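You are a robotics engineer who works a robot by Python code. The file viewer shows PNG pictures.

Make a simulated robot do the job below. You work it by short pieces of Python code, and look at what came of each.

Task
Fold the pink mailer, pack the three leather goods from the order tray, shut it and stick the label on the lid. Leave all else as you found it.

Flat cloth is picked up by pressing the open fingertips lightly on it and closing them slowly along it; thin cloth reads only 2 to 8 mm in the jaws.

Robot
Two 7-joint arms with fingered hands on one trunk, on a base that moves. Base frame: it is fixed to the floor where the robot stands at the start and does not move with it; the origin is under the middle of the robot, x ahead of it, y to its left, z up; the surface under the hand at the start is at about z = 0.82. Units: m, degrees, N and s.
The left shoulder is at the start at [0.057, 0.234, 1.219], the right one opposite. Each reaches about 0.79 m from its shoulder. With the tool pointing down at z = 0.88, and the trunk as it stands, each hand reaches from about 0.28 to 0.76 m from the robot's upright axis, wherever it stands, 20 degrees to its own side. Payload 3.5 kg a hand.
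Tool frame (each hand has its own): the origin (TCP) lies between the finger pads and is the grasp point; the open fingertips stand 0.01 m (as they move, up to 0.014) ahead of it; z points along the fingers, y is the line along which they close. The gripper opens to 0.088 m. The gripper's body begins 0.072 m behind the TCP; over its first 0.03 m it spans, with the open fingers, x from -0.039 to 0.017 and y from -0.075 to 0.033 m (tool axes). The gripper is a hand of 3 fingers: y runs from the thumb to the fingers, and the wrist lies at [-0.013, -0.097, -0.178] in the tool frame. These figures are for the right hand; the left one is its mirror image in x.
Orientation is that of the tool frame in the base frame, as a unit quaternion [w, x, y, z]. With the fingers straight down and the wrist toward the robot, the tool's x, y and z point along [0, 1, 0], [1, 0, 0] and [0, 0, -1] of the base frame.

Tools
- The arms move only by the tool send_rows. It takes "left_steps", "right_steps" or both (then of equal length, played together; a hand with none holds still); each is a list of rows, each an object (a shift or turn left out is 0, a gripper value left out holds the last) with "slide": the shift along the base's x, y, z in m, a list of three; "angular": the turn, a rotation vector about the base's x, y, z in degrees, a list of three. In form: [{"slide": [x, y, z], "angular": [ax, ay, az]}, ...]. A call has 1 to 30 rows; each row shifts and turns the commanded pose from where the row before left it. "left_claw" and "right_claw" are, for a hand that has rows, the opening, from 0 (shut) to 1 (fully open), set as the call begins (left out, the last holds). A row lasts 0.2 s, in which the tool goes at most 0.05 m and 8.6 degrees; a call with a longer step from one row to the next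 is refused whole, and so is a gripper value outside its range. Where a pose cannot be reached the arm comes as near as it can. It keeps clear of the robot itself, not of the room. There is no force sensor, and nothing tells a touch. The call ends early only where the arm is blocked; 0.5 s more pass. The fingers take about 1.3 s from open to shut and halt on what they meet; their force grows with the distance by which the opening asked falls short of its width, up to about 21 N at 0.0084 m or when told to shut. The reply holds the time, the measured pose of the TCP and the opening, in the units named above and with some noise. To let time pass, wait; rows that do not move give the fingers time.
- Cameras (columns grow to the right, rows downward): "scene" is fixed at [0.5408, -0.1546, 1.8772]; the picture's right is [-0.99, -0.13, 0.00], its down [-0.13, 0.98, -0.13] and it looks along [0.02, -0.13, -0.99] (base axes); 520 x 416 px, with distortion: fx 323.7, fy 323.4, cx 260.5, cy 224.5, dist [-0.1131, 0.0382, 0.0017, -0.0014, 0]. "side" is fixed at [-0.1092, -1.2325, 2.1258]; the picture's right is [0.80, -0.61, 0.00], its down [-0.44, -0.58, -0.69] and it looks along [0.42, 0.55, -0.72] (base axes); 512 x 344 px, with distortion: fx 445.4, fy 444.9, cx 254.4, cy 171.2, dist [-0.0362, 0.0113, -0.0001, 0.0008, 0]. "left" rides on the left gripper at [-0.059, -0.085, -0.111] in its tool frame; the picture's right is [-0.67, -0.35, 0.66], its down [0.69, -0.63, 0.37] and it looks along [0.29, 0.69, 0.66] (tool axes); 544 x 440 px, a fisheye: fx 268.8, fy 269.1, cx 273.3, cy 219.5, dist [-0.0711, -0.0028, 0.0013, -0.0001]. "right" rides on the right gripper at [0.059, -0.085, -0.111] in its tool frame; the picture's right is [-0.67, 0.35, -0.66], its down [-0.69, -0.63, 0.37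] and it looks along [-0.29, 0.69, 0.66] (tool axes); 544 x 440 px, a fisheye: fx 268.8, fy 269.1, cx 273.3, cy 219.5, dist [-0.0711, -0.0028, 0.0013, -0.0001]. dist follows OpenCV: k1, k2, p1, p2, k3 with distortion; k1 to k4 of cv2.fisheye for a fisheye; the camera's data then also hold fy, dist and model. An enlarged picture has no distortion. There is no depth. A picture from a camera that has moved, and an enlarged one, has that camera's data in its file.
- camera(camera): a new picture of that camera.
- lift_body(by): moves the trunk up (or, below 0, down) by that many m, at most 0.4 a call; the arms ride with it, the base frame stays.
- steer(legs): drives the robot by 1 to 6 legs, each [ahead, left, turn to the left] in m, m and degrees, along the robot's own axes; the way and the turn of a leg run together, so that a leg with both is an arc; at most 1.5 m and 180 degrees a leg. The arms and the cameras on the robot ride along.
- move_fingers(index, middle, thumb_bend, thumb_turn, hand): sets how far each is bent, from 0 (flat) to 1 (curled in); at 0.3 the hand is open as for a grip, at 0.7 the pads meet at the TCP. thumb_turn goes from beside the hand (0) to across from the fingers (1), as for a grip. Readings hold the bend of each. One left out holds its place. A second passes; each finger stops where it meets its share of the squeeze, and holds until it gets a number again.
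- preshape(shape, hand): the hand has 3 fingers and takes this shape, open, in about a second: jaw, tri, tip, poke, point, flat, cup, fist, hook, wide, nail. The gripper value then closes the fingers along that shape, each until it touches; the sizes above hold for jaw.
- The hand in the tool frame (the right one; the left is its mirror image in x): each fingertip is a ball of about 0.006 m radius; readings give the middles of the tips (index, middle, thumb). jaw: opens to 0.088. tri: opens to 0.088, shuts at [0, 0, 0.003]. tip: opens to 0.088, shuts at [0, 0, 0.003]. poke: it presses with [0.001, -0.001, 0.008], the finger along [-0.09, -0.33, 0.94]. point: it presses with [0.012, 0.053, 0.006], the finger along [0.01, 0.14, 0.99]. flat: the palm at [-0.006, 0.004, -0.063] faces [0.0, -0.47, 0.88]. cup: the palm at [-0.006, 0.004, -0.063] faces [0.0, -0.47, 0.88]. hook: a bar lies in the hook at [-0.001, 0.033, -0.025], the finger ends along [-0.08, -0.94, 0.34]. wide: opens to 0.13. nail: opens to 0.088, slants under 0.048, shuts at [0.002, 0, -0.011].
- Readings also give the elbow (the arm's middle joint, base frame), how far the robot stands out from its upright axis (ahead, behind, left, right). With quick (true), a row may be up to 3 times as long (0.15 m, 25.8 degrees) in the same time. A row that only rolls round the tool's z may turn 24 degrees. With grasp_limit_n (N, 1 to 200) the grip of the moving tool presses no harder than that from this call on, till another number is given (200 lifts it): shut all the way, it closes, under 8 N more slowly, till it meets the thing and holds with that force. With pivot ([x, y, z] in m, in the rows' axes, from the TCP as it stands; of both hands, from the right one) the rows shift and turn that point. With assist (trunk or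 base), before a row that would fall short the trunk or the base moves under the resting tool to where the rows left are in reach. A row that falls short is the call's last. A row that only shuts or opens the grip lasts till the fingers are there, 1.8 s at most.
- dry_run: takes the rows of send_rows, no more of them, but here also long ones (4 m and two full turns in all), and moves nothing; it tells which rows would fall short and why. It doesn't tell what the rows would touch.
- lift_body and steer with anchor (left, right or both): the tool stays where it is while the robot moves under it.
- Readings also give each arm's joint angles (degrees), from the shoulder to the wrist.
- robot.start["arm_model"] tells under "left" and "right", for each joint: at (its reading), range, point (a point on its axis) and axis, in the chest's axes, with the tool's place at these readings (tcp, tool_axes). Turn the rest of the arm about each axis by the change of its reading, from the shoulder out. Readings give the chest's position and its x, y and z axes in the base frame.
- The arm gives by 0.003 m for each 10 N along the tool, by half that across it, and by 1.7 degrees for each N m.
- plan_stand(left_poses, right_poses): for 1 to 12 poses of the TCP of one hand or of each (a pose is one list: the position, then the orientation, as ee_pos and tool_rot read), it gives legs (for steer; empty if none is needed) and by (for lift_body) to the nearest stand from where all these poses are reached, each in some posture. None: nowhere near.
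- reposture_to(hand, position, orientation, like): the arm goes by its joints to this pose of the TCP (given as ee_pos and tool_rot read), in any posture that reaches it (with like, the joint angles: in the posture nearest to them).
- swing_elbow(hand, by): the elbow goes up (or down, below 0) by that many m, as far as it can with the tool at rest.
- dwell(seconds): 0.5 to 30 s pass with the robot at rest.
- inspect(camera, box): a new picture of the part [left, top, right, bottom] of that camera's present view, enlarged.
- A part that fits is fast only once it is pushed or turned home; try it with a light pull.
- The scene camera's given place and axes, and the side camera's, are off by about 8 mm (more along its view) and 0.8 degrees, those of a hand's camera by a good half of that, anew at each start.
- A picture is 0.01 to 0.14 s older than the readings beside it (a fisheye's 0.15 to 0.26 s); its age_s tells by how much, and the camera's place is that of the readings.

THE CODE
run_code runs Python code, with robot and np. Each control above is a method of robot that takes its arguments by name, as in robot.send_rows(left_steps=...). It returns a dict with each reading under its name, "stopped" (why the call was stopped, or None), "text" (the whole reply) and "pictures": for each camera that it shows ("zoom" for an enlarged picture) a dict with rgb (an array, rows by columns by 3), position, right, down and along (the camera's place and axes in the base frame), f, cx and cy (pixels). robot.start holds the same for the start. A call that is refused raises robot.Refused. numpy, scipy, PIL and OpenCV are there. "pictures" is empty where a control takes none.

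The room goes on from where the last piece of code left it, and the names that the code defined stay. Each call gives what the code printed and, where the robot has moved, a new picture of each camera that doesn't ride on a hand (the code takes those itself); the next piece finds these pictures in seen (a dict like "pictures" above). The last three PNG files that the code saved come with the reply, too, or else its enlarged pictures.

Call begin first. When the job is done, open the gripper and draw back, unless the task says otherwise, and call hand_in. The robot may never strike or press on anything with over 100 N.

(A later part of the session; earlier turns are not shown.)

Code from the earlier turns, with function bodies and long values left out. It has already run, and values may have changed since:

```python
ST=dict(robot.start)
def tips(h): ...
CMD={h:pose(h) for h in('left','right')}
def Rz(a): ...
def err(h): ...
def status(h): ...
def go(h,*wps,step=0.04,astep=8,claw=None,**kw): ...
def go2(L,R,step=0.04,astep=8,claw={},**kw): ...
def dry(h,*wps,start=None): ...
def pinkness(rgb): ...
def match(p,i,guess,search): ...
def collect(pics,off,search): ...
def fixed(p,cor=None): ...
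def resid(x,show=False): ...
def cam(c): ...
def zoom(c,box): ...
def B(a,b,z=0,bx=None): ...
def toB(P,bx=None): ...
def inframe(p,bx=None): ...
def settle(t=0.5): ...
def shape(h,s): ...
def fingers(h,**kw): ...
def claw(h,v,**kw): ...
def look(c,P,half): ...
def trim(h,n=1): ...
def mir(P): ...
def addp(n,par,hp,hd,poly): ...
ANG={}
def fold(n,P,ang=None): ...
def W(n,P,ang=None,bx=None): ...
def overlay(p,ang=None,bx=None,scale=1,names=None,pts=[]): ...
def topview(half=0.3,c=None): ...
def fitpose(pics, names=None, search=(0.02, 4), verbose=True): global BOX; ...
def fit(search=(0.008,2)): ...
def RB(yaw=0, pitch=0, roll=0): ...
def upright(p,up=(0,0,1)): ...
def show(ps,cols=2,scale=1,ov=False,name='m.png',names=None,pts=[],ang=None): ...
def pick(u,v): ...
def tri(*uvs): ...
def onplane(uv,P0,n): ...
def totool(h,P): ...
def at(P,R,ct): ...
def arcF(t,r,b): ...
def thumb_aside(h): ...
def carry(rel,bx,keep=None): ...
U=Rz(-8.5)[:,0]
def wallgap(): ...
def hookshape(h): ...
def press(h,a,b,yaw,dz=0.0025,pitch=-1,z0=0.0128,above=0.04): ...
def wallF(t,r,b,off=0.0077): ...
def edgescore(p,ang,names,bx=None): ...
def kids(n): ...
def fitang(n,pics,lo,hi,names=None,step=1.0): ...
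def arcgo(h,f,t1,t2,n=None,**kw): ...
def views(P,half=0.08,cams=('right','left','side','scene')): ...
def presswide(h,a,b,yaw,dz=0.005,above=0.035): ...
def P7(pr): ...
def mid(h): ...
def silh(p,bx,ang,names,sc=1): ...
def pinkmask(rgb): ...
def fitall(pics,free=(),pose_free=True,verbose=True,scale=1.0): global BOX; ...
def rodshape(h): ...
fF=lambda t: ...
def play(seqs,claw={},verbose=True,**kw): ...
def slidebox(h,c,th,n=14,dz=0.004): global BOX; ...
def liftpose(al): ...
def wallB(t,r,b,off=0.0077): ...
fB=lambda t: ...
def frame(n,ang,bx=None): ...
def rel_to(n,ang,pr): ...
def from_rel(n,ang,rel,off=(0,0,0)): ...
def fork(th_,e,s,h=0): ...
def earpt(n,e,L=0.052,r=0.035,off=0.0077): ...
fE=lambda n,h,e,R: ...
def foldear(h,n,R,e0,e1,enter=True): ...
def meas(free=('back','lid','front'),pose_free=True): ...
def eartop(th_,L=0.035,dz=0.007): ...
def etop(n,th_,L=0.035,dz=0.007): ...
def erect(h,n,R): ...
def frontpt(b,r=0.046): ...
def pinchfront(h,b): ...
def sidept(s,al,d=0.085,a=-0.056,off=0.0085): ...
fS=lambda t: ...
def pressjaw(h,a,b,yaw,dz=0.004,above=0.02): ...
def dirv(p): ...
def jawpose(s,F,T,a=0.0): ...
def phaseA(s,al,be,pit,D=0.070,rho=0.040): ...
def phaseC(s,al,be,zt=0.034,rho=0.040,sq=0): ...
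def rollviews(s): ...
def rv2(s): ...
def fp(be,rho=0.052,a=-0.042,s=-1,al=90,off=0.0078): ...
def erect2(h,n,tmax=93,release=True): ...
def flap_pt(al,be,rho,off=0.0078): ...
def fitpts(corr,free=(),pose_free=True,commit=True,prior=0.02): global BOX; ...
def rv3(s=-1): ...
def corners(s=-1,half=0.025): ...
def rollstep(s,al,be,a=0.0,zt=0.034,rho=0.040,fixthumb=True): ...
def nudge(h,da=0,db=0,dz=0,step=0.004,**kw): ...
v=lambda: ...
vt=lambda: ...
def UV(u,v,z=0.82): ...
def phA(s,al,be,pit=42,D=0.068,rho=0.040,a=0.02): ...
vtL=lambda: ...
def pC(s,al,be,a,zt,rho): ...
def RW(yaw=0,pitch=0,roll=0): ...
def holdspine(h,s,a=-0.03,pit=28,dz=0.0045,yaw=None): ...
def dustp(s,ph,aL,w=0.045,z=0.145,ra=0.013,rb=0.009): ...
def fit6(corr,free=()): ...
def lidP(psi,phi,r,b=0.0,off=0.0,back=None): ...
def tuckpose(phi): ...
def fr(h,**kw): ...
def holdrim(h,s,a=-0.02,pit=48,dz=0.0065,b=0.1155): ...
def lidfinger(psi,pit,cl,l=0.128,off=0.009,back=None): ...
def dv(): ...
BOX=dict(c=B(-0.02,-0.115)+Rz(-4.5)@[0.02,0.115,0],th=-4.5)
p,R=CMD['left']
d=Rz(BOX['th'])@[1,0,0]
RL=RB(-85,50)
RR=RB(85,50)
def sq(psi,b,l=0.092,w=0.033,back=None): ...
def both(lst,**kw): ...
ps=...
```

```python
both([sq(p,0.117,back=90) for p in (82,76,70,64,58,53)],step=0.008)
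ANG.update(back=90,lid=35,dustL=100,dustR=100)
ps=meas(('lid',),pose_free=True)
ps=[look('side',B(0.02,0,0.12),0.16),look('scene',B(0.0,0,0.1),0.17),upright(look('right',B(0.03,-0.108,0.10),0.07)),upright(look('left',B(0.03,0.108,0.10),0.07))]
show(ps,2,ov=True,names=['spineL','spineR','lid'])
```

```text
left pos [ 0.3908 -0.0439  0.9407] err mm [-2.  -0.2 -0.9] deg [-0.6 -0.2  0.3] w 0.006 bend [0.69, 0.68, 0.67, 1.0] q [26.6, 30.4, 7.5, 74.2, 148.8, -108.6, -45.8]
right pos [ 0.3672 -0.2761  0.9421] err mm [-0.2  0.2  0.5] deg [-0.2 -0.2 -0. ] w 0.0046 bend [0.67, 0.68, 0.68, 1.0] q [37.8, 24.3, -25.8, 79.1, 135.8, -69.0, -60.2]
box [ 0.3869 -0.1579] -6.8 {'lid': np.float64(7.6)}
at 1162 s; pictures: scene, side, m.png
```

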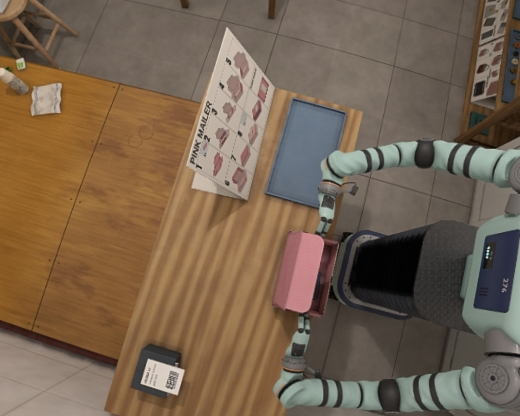

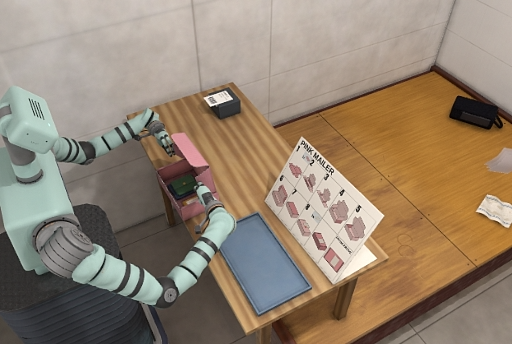

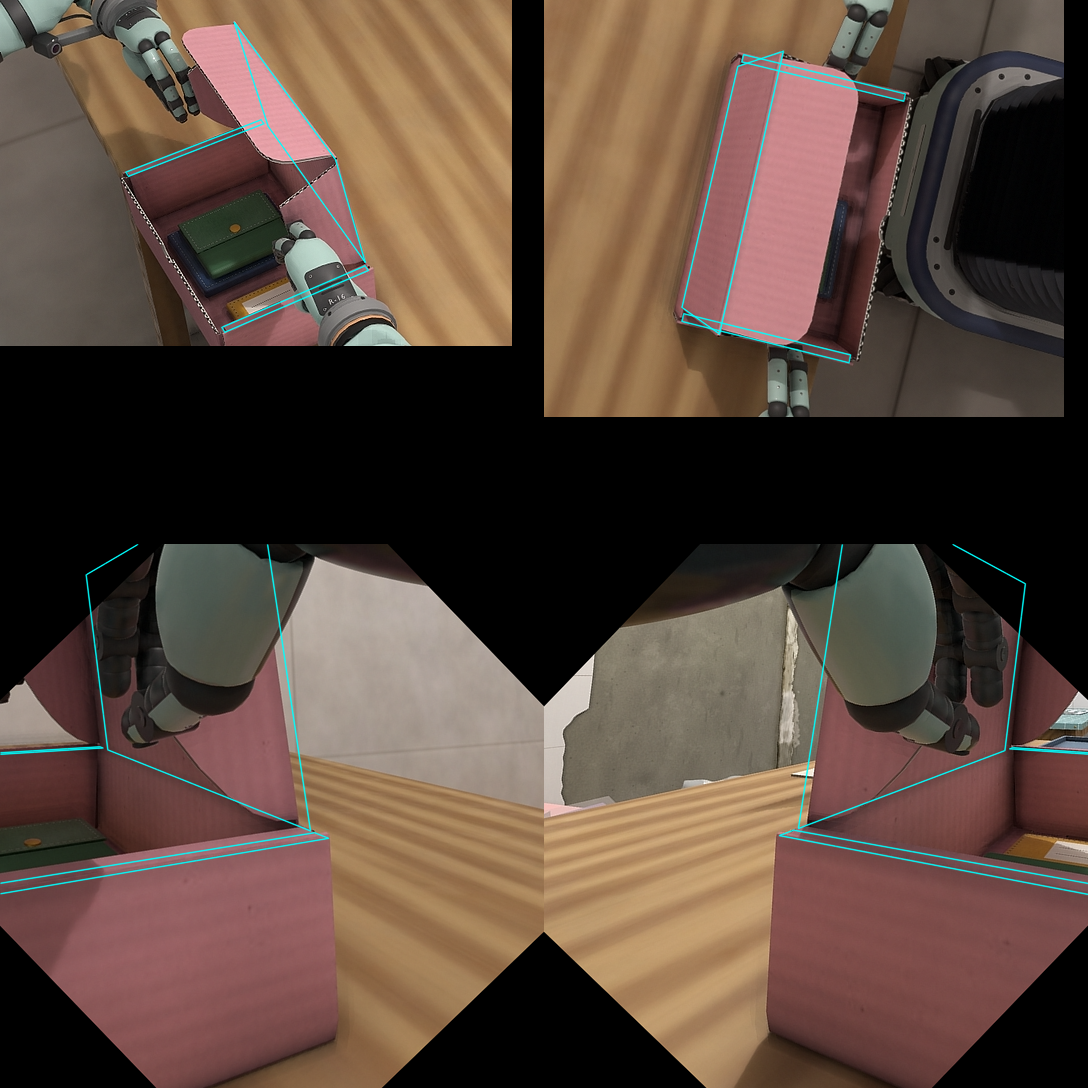

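```python
go2([(CMD['left'][0]+Rz(BOX['th'])@[-0.003,0.05,0],None)],[(CMD['right'][0]+Rz(BOX['th'])@[-0.003,-0.05,0],None)],step=0.01,verbose=False)
ANG.update(dustL=83,dustR=80)
ps=meas(('back','lid','tuck','dustL','dustR'))
def stageB(s,psi,db=0.0,dn=0.0,pit=60,gam=30,l=0.10,back=None):
    Rb=Rz(BOX['th']); e=lambda t:Rb@np.array([-np.cos(np.radians(t)),0,np.sin(np.radians(t))]); n=e(psi+90); lh=e(psi); inw=Rb@np.array([0,-s,0.])
    p,g=np.radians(pit),np.radians(gam); y=n*np.sin(p)+inw*np.cos(p); z=(inw*np.sin(p)-n*np.cos(p))*np.cos(g)-lh*np.sin(g); R=np.column_stack([np.cross(y,z),y,z])
    T=lidP(psi,0,l-0.145,s*(0.1115+db),-0.034+dn,back)
    return at(T,R,np.array([0,-0.028,0.003]))
for h,s in (('left',1),('right',-1)):
    print(dry(h,stageB(s,86,0.06),stageB(s,86),stageB(s,60),stageB(s,32)))
ps=[look('side',B(0.05,0,0.15),0.18),look('scene',B(0.03,0,0.1),0.18)]
show(ps,2,ov=True,names=['lid','tuck','dustL','dustR','front','spineL','spineR'])
```

```text
box [ 0.3873 -0.1575] -6.7 {'back': np.float64(89.6), 'lid': np.float64(7.0), 'tuck': np.float64(66.2), 'dustL': np.float64(81.7), 'dustR': np.float64(81.2)}
every row is in reach
left fingertips at the last pose, as now bent (base frame): [[0.38, -0.066, 0.939], [0.393, -0.062, 0.935], [0.378, -0.054, 0.926]]
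every row is in reach
right fingertips at the last pose, as now bent (base frame): [[0.361, -0.244, 0.939], [0.373, -0.252, 0.936], [0.356, -0.255, 0.925]]
at 1164 s; pictures: scene, side, m.png
```

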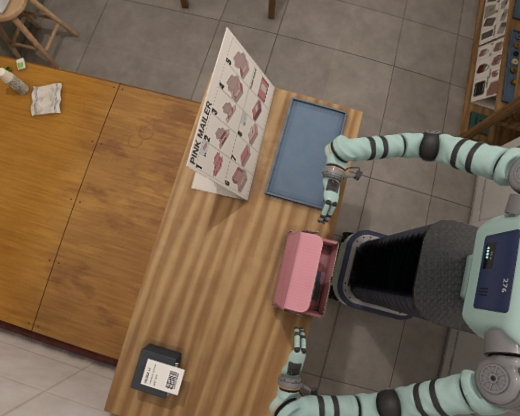

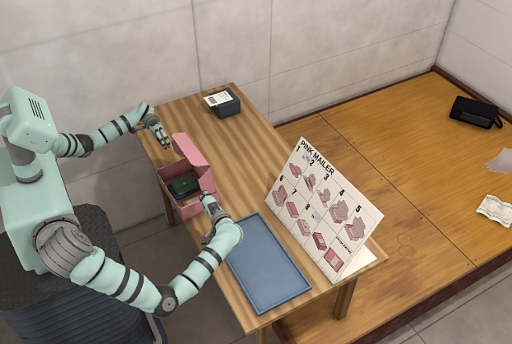

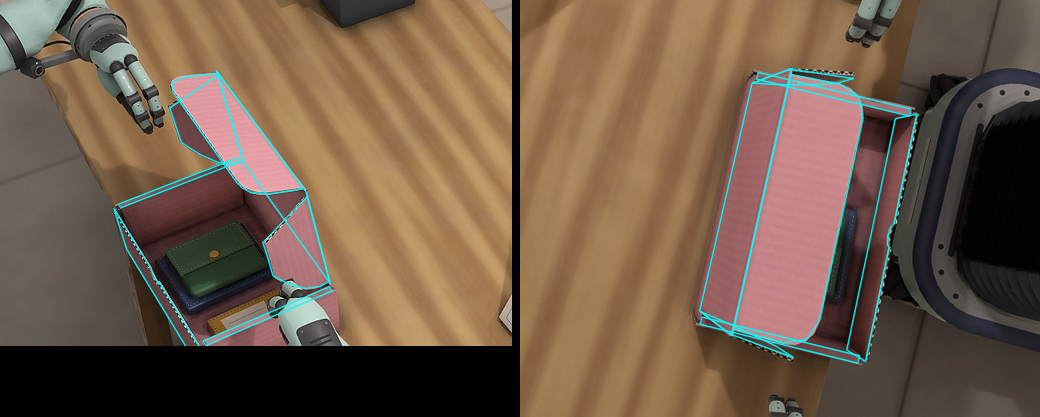

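```python
def sB(psi,db=0,dn=0,**k): return stageB(1,psi,db,dn,**k),stageB(-1,psi,db,dn,**k)
both([sB(83,0.07,0.003)],claw={'left':0.5,'right':0.5},verbose=False); settle(0.5)
both([sB(83,0.04,0.003)],step=0.015,verbose=False); trim('left'); trim('right')
both([sB(83,-0.001,0.003)],step=0.007)
print(toB(tips('left')).round(4).tolist(),toB(tips('right')).round(4).tolist())
ps=[look('scene',B(0.04,-0.108,0.15),0.07),look('scene',B(0.04,0.108,0.15),0.07),upright(look('right',B(0.04,-0.108,0.12),0.07)),upright(look('left',B(0.04,0.108,0.12),0.07))]
show(ps,2,ov=True,names=['spineL','spineR'])
```

```text
left pos [ 0.452  -0.0669  0.9873] err mm [-3.2 -0.8 -0.8] deg [-0.1 -0.   0.1] w 0.0431 bend [0.5, 0.5, 0.51, 1.0] q [41.6, 45.1, -15.2, 69.9, 137.2, -85.5, 16.7]
right pos [ 0.4306 -0.2638  0.9865] err mm [-1.5 -1.6 -1.6] deg [-0.  -0.1  0.1] w 0.0442 bend [0.5, 0.5, 0.5, 1.0] q [61.0, 34.7, -49.8, 72.8, 129.1, -49.4, 15.8]
[[0.0749, 0.0789, 0.1724], [0.0792, 0.0844, 0.1611], [0.0282, 0.111, 0.1624]] [[0.0765, -0.0812, 0.1717], [0.0815, -0.0879, 0.16], [0.0302, -0.1141, 0.1611]]
at 1170 s; pictures: scene, side, m.png
```

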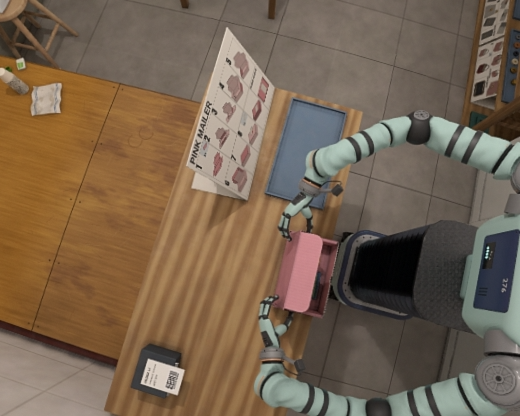

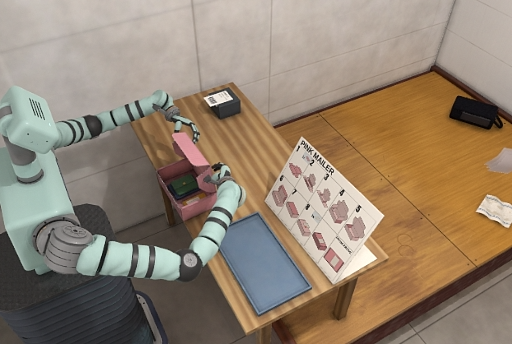

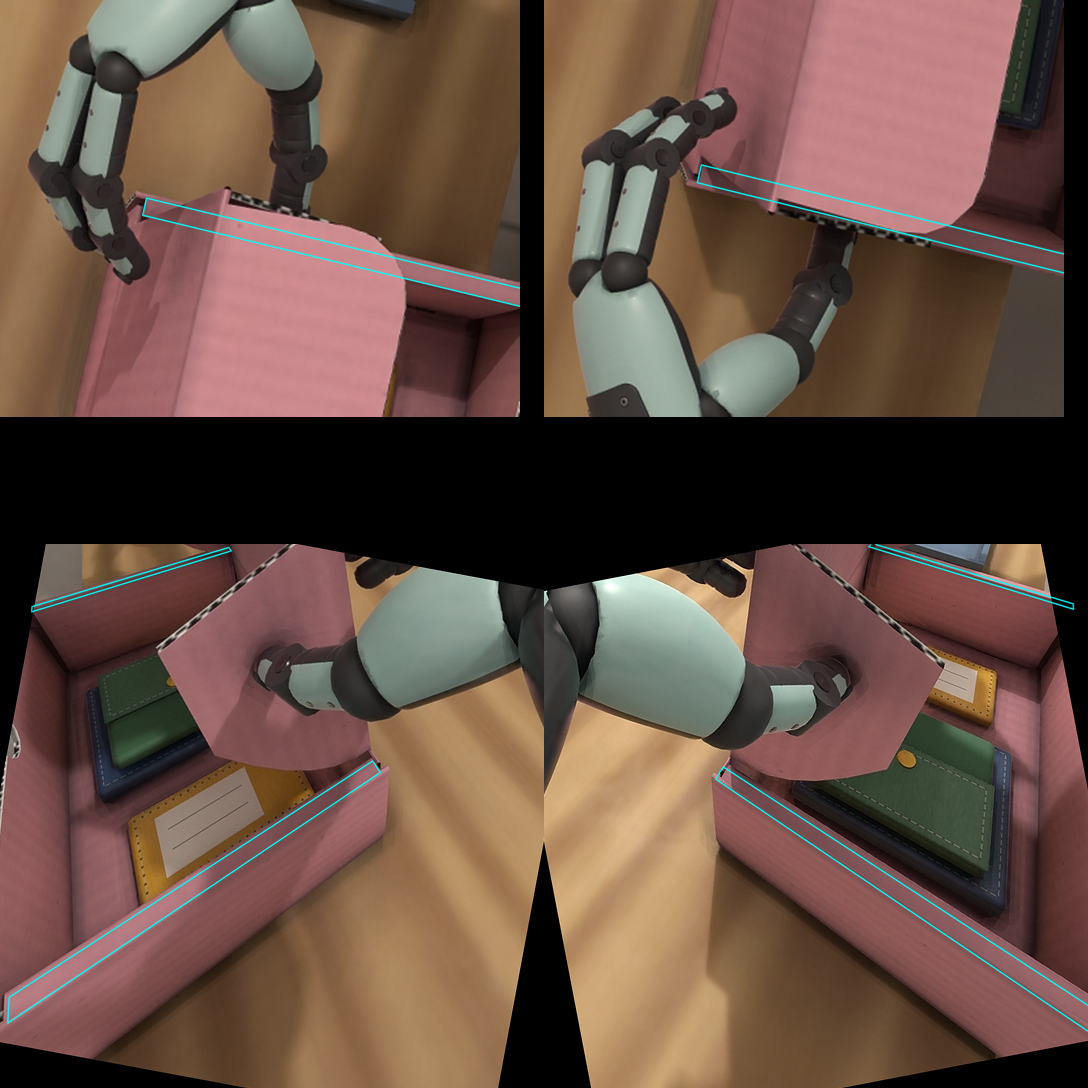

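```python
both([sB(83,-0.004,0.003)],step=0.004,verbose=False)
both([sB(p,-0.004,0.001,back=90) for p in (78,72,66,60,52)],step=0.008,astep=4)
ps=[look('side',B(0.02,0,0.12),0.16),look('scene',B(0.0,0,0.1),0.17),upright(look('right',B(0.03,-0.108,0.10),0.07)),upright(look('left',B(0.03,0.108,0.10),0.07))]
show(ps,2,ov=True,names=['spineL','spineR'])
```

```text
left pos [ 0.4014 -0.0641  0.9653] err mm [-2.7 -1.   1.9] deg [0.2 0.4 0.1] w 0.0395 bend [0.5, 0.54, 0.53, 1.0] q [21.5, 38.6, -1.0, 91.9, 127.0, -73.6, -11.3]
right pos [ 0.3803 -0.2537  0.9633] err mm [-1.4 -0.4 -0.1] deg [-0.  -0.1  0.4] w 0.045 bend [0.49, 0.5, 0.49, 1.0] q [45.0, 37.5, -45.3, 94.6, 106.9, -28.6, -7.0]
at 1173 s; pictures: scene, side, m.png
```

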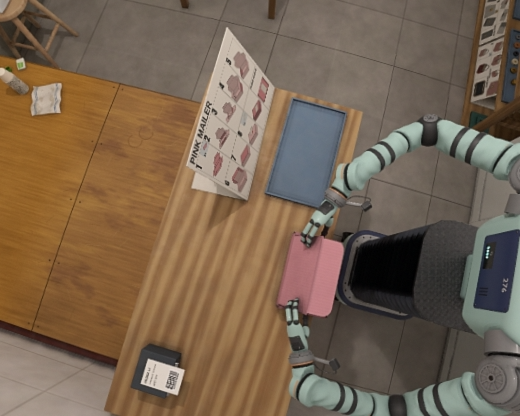

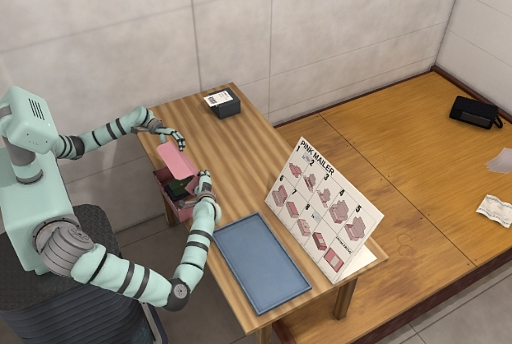

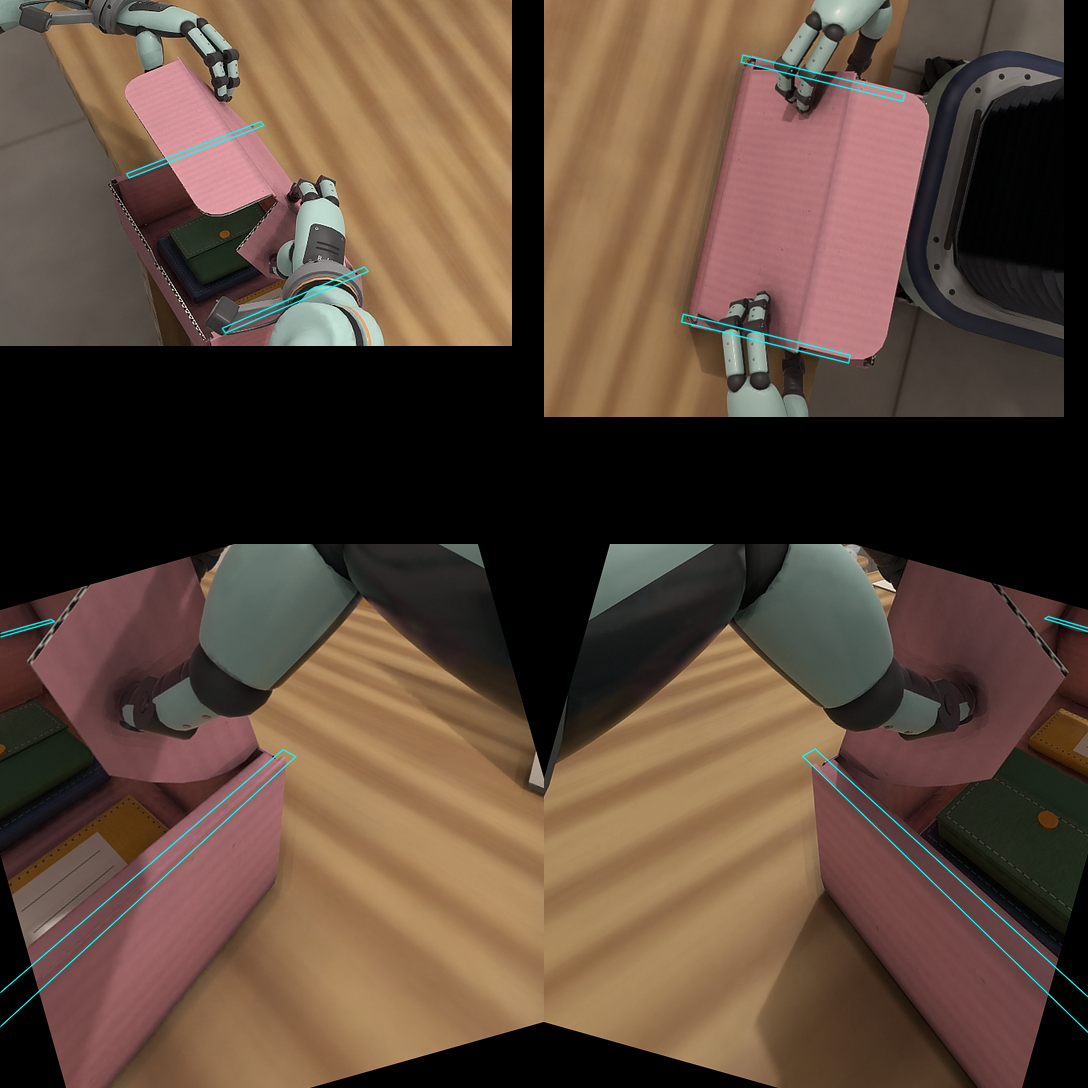

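```python
BOX['c']=B(-0.009,0.002)
both([sB(p,-0.003,0.001,back=91,l=0.10) for p in (53,47,41,35)],step=0.008,astep=4)
ps=[look('side',B(0.0,0,0.1),0.16),look('scene',B(0.0,0,0.1),0.17),upright(look('right',B(0.0,-0.108,0.09),0.07)),upright(look('left',B(0.0,0.108,0.09),0.07))]
show(ps,2,ov=True,names=['spineL','spineR'])
```

```text
left pos [ 0.3722 -0.058   0.9397] err mm [-3.3 -1.3 -0.4] deg [-0.4 -0.   0.2] w 0.041 bend [0.49, 0.54, 0.52, 1.0] q [12.1, 30.4, 6.2, 96.5, 128.6, -75.2, -33.0]
right pos [ 0.3515 -0.2505  0.9399] err mm [-1.3 -1.6 -0.2] deg [-0.1  0.   0.3] w 0.0435 bend [0.5, 0.5, 0.5, 1.0] q [32.5, 33.0, -39.5, 100.0, 104.6, -25.4, -31.8]
at 1176 s; pictures: scene, side, m.png
```

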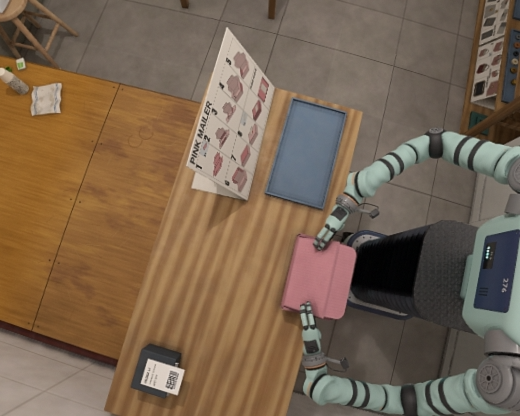

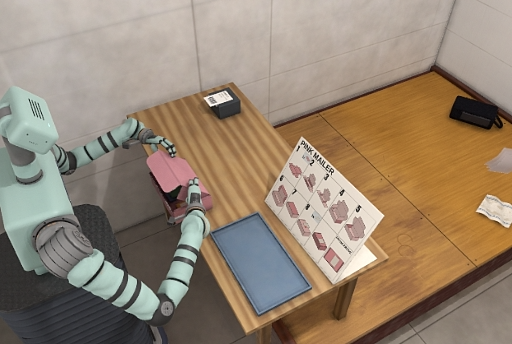

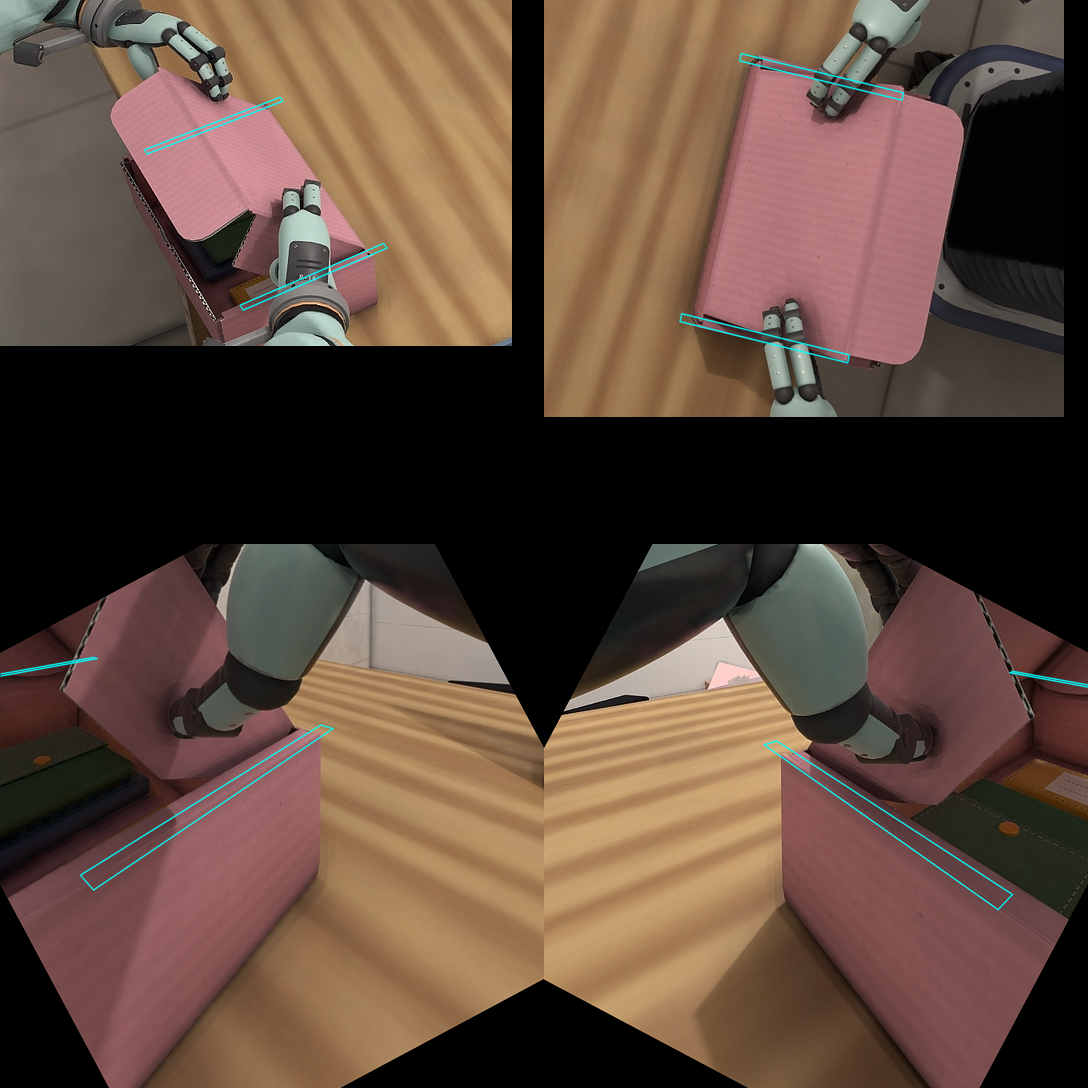

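```python
corr=[('sideR',(0.0755,-0.1835,0.001),(760,58)),('sideL',(0.0755,0.1835,0.001),(696,324)),('sideL',(-0.0755,0.1835,0.001),(872,367)),('front',(-0.1415,0.1125,0.001),(123,161)),('front',(-0.1415,-0.1125,0.001),(213,319)),('base',(0.0755,-0.1165,0),(377,300)),
('lid',(0.286,-0.1045,0.001),(904,87)),('lid',(0.286,-0.1045,0.001),(255,211)),('lid',(0.286,0.1045,0.001),(161,69)),('lid',(0.286,0.1045,0.001),(849,355)),('sideR',(0.0755,-0.1835,0.001),(320,733)),('sideL',(0.0755,0.1835,0.001),(781,752))]
ANG.update(back=91,lid=46); fitpts(corr,['lid'])
print([round(float(B(-0.075,b)@U-0.338),3) for b in(-0.115,0.115)],toB(tips('left')).round(4).tolist(),toB(tips('right')).round(4).tolist())
d=Rz(BOX['th'])@[-0.003,0,-0.012]
go2([(CMD['left'][0]+d,None)],[(CMD['right'][0]+d,None)],step=0.004)
ps=[look('side',B(0.0,0,0.1),0.16),look('scene',B(0.0,0,0.1),0.17),upright(look('right',B(0.0,-0.108,0.08),0.07)),upright(look('left',B(0.0,0.108,0.08),0.07))]
show(ps,2,ov=True,names=['spineL','spineR'])
```

```text
box [ 0.3602 -0.1534  0.82  ] -6.87 shift ab mm [-18.5  -1. ] {'lid': np.float64(42.3)}
res mm [[-1.9, -1.9], [0.4, -0.3], [1.3, 0.7], [-1.3, 0.6], [2.3, 0.7], [1.1, 3.5], [-1.4, -0.9], [-3.0, 0.6], [-2.5, -1.4], [-3.2, 3.1], [1.2, 2.6], [-1.5, -0.0]]
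[-0.031, -0.037] [[0.0108, 0.0776, 0.1393], [0.0196, 0.0854, 0.1317], [-0.0118, 0.107, 0.0993]] [[0.0133, -0.0789, 0.1393], [0.0252, -0.0847, 0.1349], [-0.0105, -0.1091, 0.0989]]
left pos [ 0.368  -0.057   0.9278] err mm [-4.5 -0.7 -0.3] deg [-0.4 -0.   0.2] w 0.0417 bend [0.49, 0.53, 0.52, 1.0] q [11.2, 29.5, 6.1, 95.6, 128.8, -75.7, -34.7]
right pos [ 0.3495 -0.2491  0.9288] err mm [-0.3 -0.6  0.7] deg [-0.1  0.   0.3] w 0.0437 bend [0.51, 0.5, 0.5, 1.0] q [31.1, 31.6, -38.9, 98.9, 106.0, -26.2, -34.9]
at 1177 s; pictures: scene, side, m.png
```

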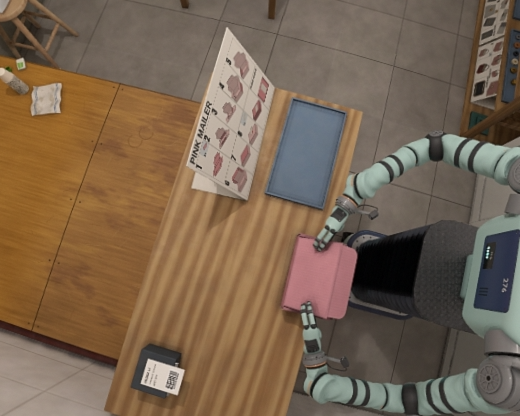

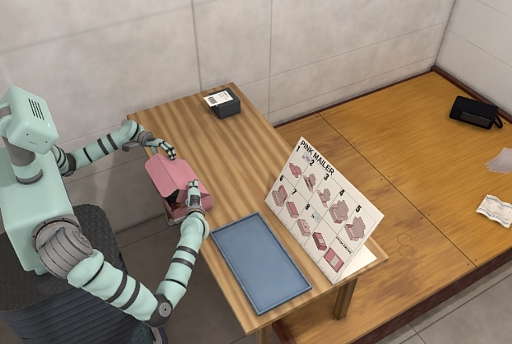

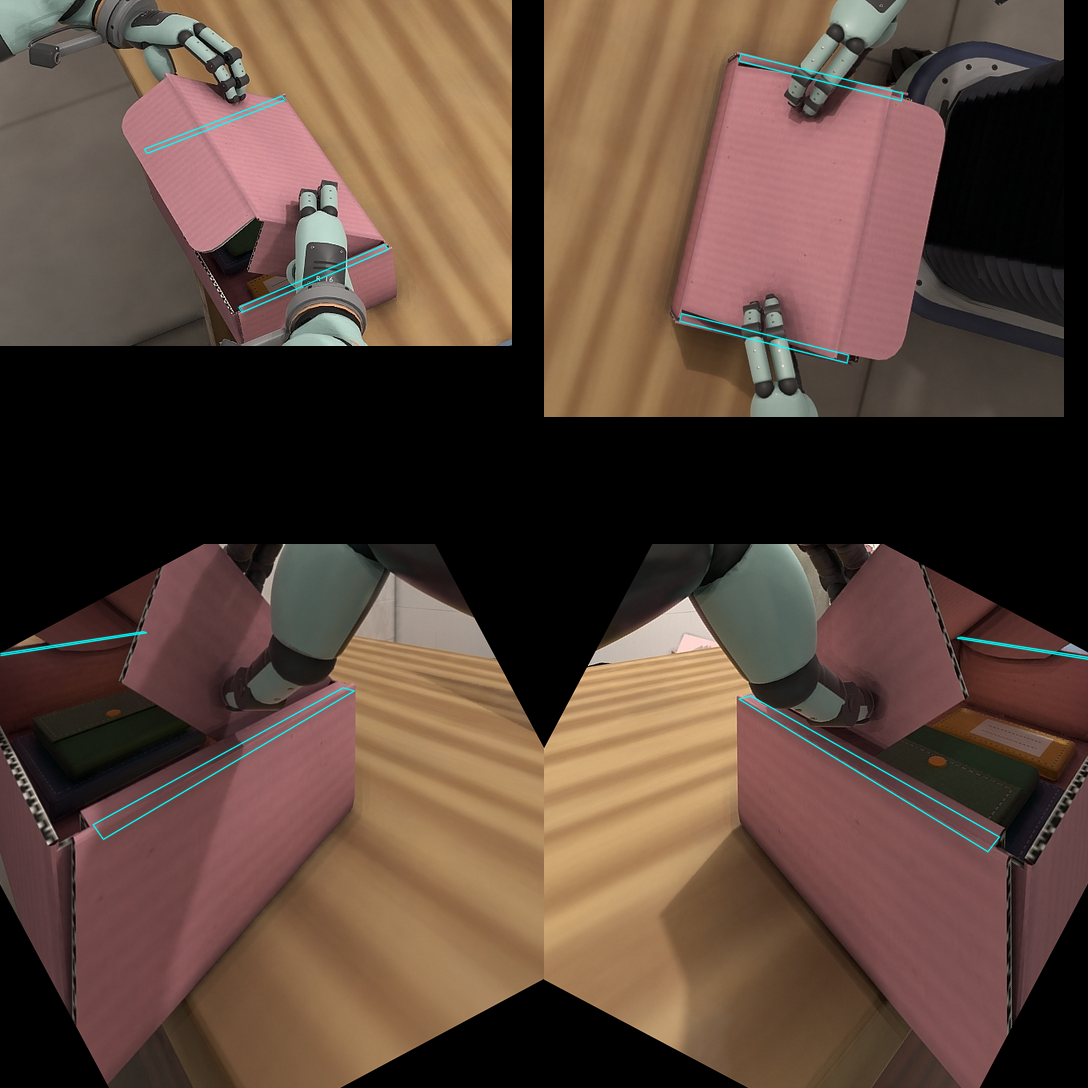

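```python
def fpose(s,z,pit,cl=0.55,a=0.014,b=0.083): return at(B(a,s*b,z),RB(-s*88,pit),np.array([0,0.006+0.044*cl,0.003]))
def fB2(*a,**k): return fpose(1,*a,**k),fpose(-1,*a,**k)
both([fB2(0.124,38,0.5)],step=0.01,astep=5,verbose=False)
both([fB2(0.116,38),fB2(0.102,38)],step=0.004,claw={'left':0.55,'right':0.55},verbose=False); settle(0.5)
print(toB(tips('left')).round(4).tolist(),toB(tips('right')).round(4).tolist())
both([fB2(0.102,50)],step=0.004,astep=3); settle(0.5)
print(toB(tips('left')).round(4).tolist(),toB(tips('right')).round(4).tolist())
ps=[look('side',B(0.0,0,0.1),0.16),look('scene',B(0.0,0,0.1),0.17),upright(look('right',B(0.0,-0.108,0.07),0.07)),upright(look('left',B(0.0,0.108,0.07),0.07))]
show(ps,2,ov=True,names=['spineL','spineR'])
```

```text
[[0.0059, 0.0802, 0.1023], [0.0199, 0.0816, 0.1032], [0.0091, 0.1282, 0.0667]] [[0.0092, -0.0827, 0.101], [0.0232, -0.0843, 0.1009], [0.013, -0.1323, 0.064]]
left pos [ 0.3822 -0.0522  0.9013] err mm [-3.6 -1.2  0.5] deg [-0.  -0.1  0.1] w 0.0479 bend [0.48, 0.48, 0.49, 1.0] q [27.8, 32.3, -0.8, 66.4, 153.7, -109.6, -54.1]
right pos [ 0.3597 -0.2607  0.9004] err mm [-1.1 -1.8 -0.4] deg [-0.   0.1  0.2] w 0.0486 bend [0.48, 0.48, 0.48, 1.0] q [38.2, 22.0, -29.8, 72.1, 140.2, -70.8, -67.8]
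[[0.0042, 0.0797, 0.1017], [0.0195, 0.0816, 0.1027], [0.0094, 0.1219, 0.0563]] [[0.0073, -0.0842, 0.1003], [0.0221, -0.0849, 0.1011], [0.0121, -0.1246, 0.0548]]
at 1183 s; pictures: scene, side, m.png
```

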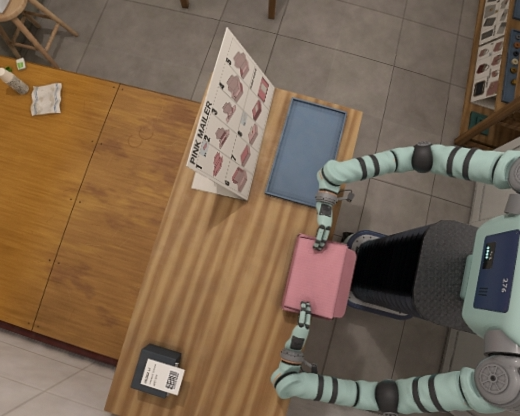

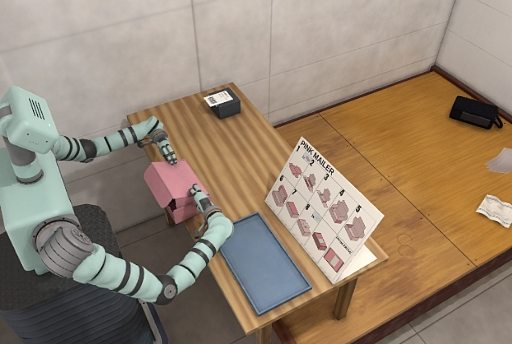

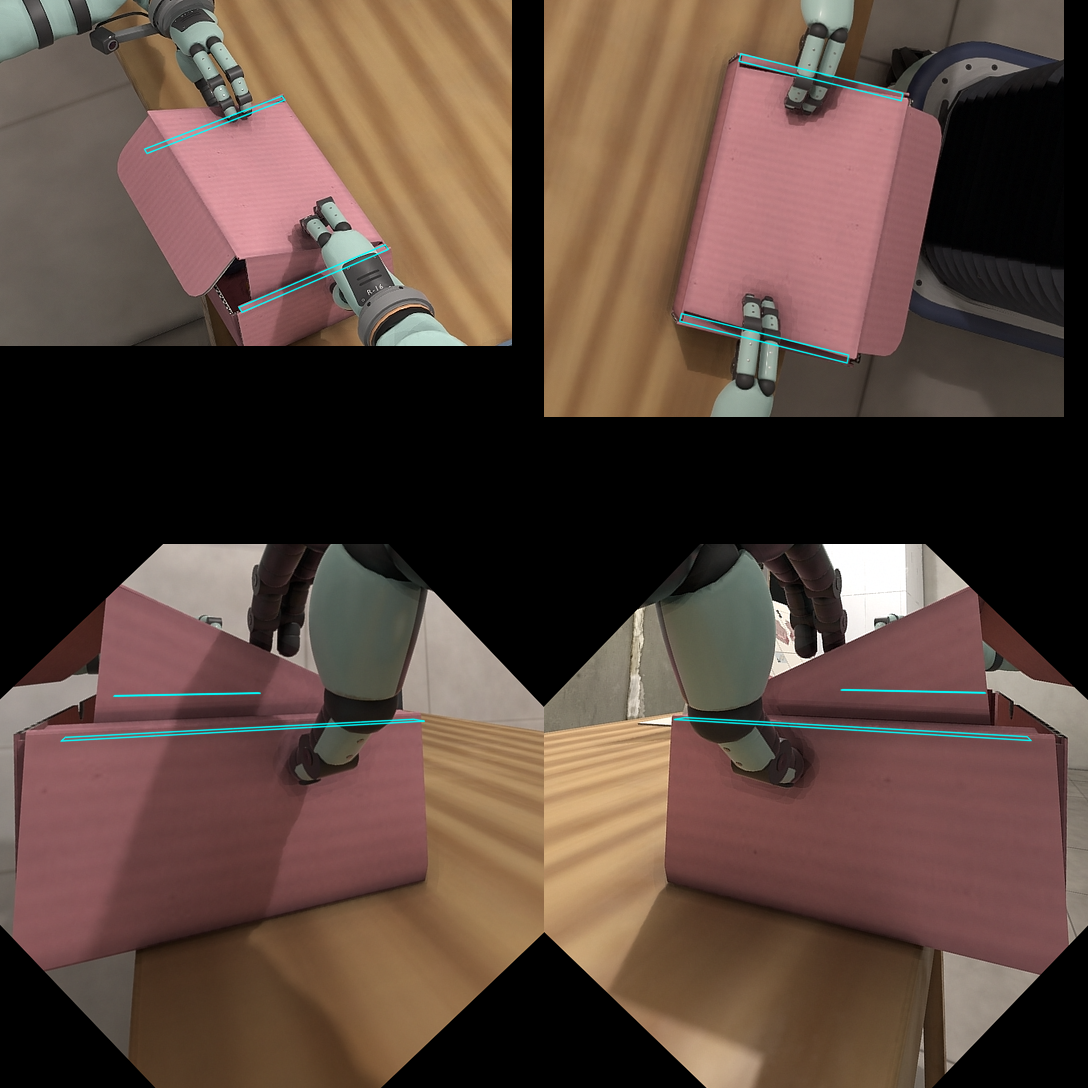

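```python
import inspect as _i
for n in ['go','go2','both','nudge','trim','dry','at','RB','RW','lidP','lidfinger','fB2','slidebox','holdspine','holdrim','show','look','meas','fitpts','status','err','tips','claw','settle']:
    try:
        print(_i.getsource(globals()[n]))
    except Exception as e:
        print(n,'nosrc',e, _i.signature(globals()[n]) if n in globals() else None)
print(BOX, ANG)
status()
```

```text
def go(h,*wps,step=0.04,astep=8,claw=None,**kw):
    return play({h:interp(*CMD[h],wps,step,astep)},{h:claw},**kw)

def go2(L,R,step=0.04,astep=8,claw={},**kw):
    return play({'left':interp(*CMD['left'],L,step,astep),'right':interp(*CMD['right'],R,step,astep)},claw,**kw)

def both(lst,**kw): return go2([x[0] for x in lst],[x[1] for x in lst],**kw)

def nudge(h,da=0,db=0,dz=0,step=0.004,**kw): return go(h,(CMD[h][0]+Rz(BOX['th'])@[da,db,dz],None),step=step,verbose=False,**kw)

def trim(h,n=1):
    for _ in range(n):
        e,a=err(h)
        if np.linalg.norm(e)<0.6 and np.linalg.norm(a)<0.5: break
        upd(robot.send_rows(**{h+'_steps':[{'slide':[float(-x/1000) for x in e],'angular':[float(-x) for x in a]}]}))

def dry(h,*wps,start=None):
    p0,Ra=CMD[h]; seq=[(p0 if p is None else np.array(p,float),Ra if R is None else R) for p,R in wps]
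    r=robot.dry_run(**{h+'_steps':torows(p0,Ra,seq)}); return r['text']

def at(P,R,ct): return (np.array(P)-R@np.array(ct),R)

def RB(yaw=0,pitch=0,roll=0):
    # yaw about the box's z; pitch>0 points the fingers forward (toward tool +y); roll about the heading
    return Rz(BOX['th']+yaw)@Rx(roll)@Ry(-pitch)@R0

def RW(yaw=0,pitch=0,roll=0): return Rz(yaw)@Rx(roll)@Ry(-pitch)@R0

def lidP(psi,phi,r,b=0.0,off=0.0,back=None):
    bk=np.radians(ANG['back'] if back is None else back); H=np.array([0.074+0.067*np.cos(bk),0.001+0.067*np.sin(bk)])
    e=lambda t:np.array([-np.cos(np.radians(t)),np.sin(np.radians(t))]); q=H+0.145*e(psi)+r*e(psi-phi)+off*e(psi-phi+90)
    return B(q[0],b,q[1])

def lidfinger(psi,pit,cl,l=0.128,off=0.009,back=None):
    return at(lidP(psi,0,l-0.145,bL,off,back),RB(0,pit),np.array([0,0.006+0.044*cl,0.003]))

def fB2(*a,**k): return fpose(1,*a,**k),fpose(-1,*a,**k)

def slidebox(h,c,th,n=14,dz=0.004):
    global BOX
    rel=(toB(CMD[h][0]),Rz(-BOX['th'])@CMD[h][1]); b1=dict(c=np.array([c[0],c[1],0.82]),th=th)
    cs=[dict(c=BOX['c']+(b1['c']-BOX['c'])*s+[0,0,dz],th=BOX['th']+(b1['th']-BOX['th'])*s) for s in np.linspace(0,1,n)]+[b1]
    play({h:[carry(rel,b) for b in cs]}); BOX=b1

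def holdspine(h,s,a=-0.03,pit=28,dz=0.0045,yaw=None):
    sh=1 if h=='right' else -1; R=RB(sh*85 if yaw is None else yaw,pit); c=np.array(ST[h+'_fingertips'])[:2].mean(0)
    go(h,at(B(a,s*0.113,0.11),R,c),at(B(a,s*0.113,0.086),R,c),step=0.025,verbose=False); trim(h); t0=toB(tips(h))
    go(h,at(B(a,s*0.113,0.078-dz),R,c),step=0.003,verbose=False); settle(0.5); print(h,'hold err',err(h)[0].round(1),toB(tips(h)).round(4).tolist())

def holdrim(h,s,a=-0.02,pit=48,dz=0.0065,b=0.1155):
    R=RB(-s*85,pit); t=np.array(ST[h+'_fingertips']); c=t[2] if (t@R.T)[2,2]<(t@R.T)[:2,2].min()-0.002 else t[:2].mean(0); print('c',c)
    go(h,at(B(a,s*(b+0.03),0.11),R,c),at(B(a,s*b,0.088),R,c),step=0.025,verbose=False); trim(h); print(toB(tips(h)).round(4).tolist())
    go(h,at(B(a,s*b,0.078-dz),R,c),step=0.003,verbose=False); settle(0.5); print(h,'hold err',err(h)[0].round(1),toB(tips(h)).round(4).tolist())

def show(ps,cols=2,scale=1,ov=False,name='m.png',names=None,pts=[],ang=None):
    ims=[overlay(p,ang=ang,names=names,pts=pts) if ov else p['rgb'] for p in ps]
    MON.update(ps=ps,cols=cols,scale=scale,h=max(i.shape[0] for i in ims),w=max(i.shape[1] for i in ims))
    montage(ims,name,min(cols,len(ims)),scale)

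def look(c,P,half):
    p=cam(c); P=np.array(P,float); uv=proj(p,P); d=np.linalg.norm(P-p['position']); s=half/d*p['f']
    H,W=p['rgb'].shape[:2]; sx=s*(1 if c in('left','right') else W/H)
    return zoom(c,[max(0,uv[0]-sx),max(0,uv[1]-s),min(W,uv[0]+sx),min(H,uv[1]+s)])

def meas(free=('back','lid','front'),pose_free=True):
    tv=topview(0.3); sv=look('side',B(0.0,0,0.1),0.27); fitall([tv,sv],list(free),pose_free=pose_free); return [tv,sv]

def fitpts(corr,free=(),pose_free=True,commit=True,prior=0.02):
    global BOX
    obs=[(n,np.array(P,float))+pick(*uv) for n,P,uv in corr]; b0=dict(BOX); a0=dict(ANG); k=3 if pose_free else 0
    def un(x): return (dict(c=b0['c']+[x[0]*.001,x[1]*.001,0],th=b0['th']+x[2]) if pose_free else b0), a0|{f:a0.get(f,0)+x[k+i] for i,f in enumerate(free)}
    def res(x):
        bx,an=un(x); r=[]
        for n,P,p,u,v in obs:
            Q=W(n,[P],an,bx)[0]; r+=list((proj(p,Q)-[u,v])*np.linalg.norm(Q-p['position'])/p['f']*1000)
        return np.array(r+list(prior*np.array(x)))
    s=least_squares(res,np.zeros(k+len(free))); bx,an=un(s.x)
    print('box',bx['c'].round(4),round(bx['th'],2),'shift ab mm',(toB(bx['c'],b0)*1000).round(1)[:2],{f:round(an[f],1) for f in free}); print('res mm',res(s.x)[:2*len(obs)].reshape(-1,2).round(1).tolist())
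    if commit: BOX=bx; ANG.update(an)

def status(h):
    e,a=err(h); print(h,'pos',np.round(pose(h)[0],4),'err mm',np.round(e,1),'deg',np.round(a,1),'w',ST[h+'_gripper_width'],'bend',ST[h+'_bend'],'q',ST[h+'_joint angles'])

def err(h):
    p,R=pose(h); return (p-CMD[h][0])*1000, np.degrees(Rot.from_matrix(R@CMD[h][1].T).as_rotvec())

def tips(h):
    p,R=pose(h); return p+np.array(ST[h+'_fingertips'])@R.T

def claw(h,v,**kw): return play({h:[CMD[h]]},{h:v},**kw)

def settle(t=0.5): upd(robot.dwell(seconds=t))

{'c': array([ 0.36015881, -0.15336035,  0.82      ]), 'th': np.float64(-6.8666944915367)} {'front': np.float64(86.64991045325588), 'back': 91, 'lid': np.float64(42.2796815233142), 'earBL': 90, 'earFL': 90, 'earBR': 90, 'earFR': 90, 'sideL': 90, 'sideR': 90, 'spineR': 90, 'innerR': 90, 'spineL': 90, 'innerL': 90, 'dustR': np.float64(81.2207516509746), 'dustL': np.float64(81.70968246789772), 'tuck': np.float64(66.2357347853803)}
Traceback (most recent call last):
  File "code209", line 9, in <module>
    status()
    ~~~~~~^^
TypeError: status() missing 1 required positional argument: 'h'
at 1183 s; pictures: none, as the robot has not moved
```

```python
for h in ('left','right'): status(h); print(toB(tips(h)).round(4))
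ps=[look('scene',B(0,0,0.06),0.2),look('side',B(0,0,0.06),0.22),cam('left'),cam('right')]
show(ps)
```

```text
left pos [ 0.3823 -0.0524  0.9012] err mm [-3.5 -1.4  0.4] deg [ 0.   0.1 -0.1] w 0.0487 bend [0.48, 0.48, 0.49, 1.0] q [27.8, 32.4, -0.8, 66.5, 153.7, -109.6, -54.1]
[[0.0042 0.0797 0.1017]
 [0.0195 0.0816 0.1027]
 [0.0094 0.1219 0.0563]]
right pos [ 0.3598 -0.2605  0.9005] err mm [-1.  -1.6 -0.3] deg [-0.1  0.2  0.3] w 0.0489 bend [0.48, 0.48, 0.47, 1.0] q [38.2, 22.0, -29.9, 72.2, 140.1, -70.6, -67.7]
[[ 0.0073 -0.0842  0.1003]
 [ 0.0221 -0.0849  0.1011]
 [ 0.0121 -0.1246  0.0548]]
at 1183 s; pictures: m.png
```

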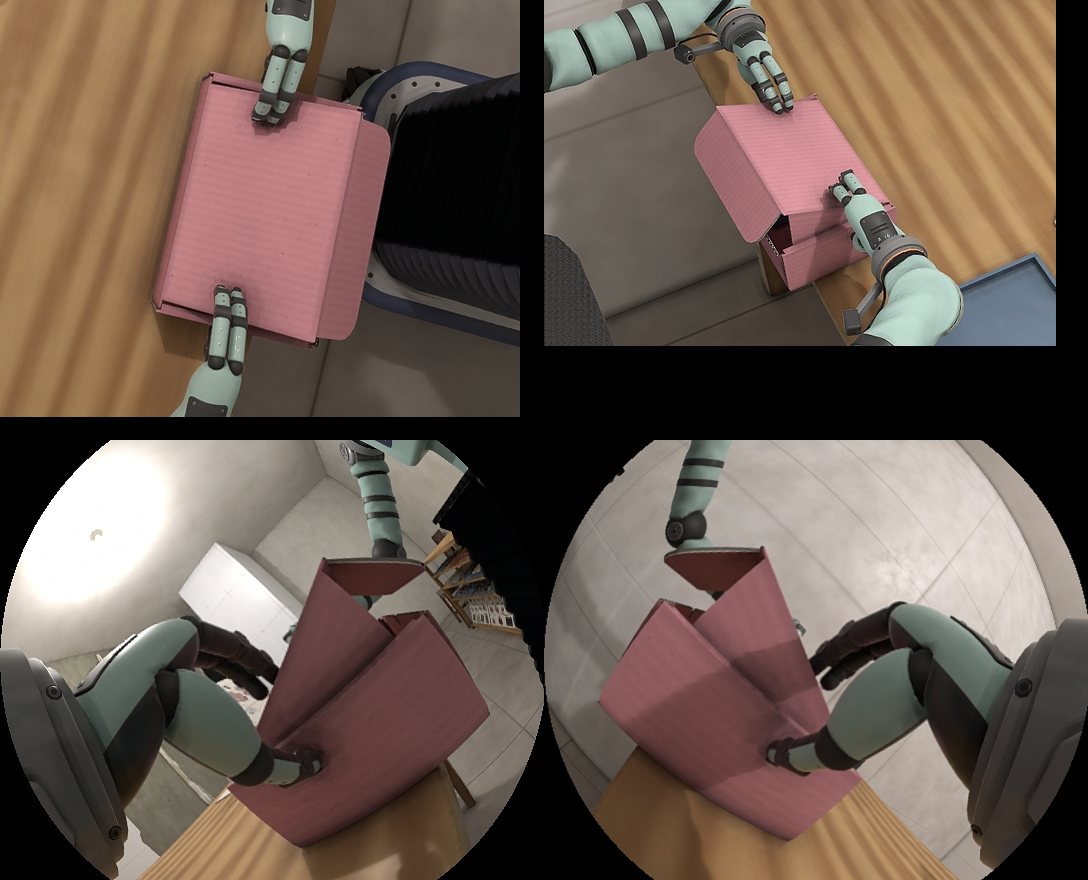

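```python
def n2(dl,dr,step=0.003,**kw):
    Rb=Rz(BOX['th'])
    return go2([(CMD['left'][0]+Rb@np.array(dl,float),None)],[(CMD['right'][0]+Rb@np.array(dr,float),None)],step=step,verbose=False,**kw)
def rep():
    for h in ('left','right'):
        print(h,'err',(Rz(-BOX['th'])@err(h)[0]).round(1),err(h)[1].round(1),'w',ST[h+'_gripper_width'],toB(tips(h)).round(4).tolist())
n2([0,-0.003,0],[0,0.005,0],step=0.002); settle(0.5); rep()
n2([0.03,0,0.001],[0.03,0,0.001],step=0.004); settle(0.5); rep()
ps=[look('scene',B(0.02,0,0.06),0.2),look('side',B(0.02,0,0.06),0.22),cam('left'),cam('right')]
show(ps)
```

```text
left err [-2.7 -0.4  0.8] [ 0.3  0.1 -0. ] w 0.0487 [[0.0063, 0.0807, 0.1012], [0.0203, 0.081, 0.1012], [0.0096, 0.1213, 0.0553]]
right err [-1.5 -3.4  0.7] [-0.4  0.3  0.2] w 0.0509 [[0.0076, -0.0799, 0.1021], [0.0215, -0.0815, 0.102], [0.0119, -0.1214, 0.0552]]
left err [-3.5  0.4 -0.3] [ 0.3  0.1 -0. ] w 0.0493 [[0.0353, 0.08, 0.1025], [0.0495, 0.0818, 0.1011], [0.038, 0.1231, 0.0541]]
right err [ 0.3 -1.6 -0.9] [-0.4  0.3  0.2] w 0.0511 [[0.0397, -0.0796, 0.1012], [0.0533, -0.0797, 0.1014], [0.0428, -0.1204, 0.054]]
at 1187 s; pictures: scene, side, m.png
```

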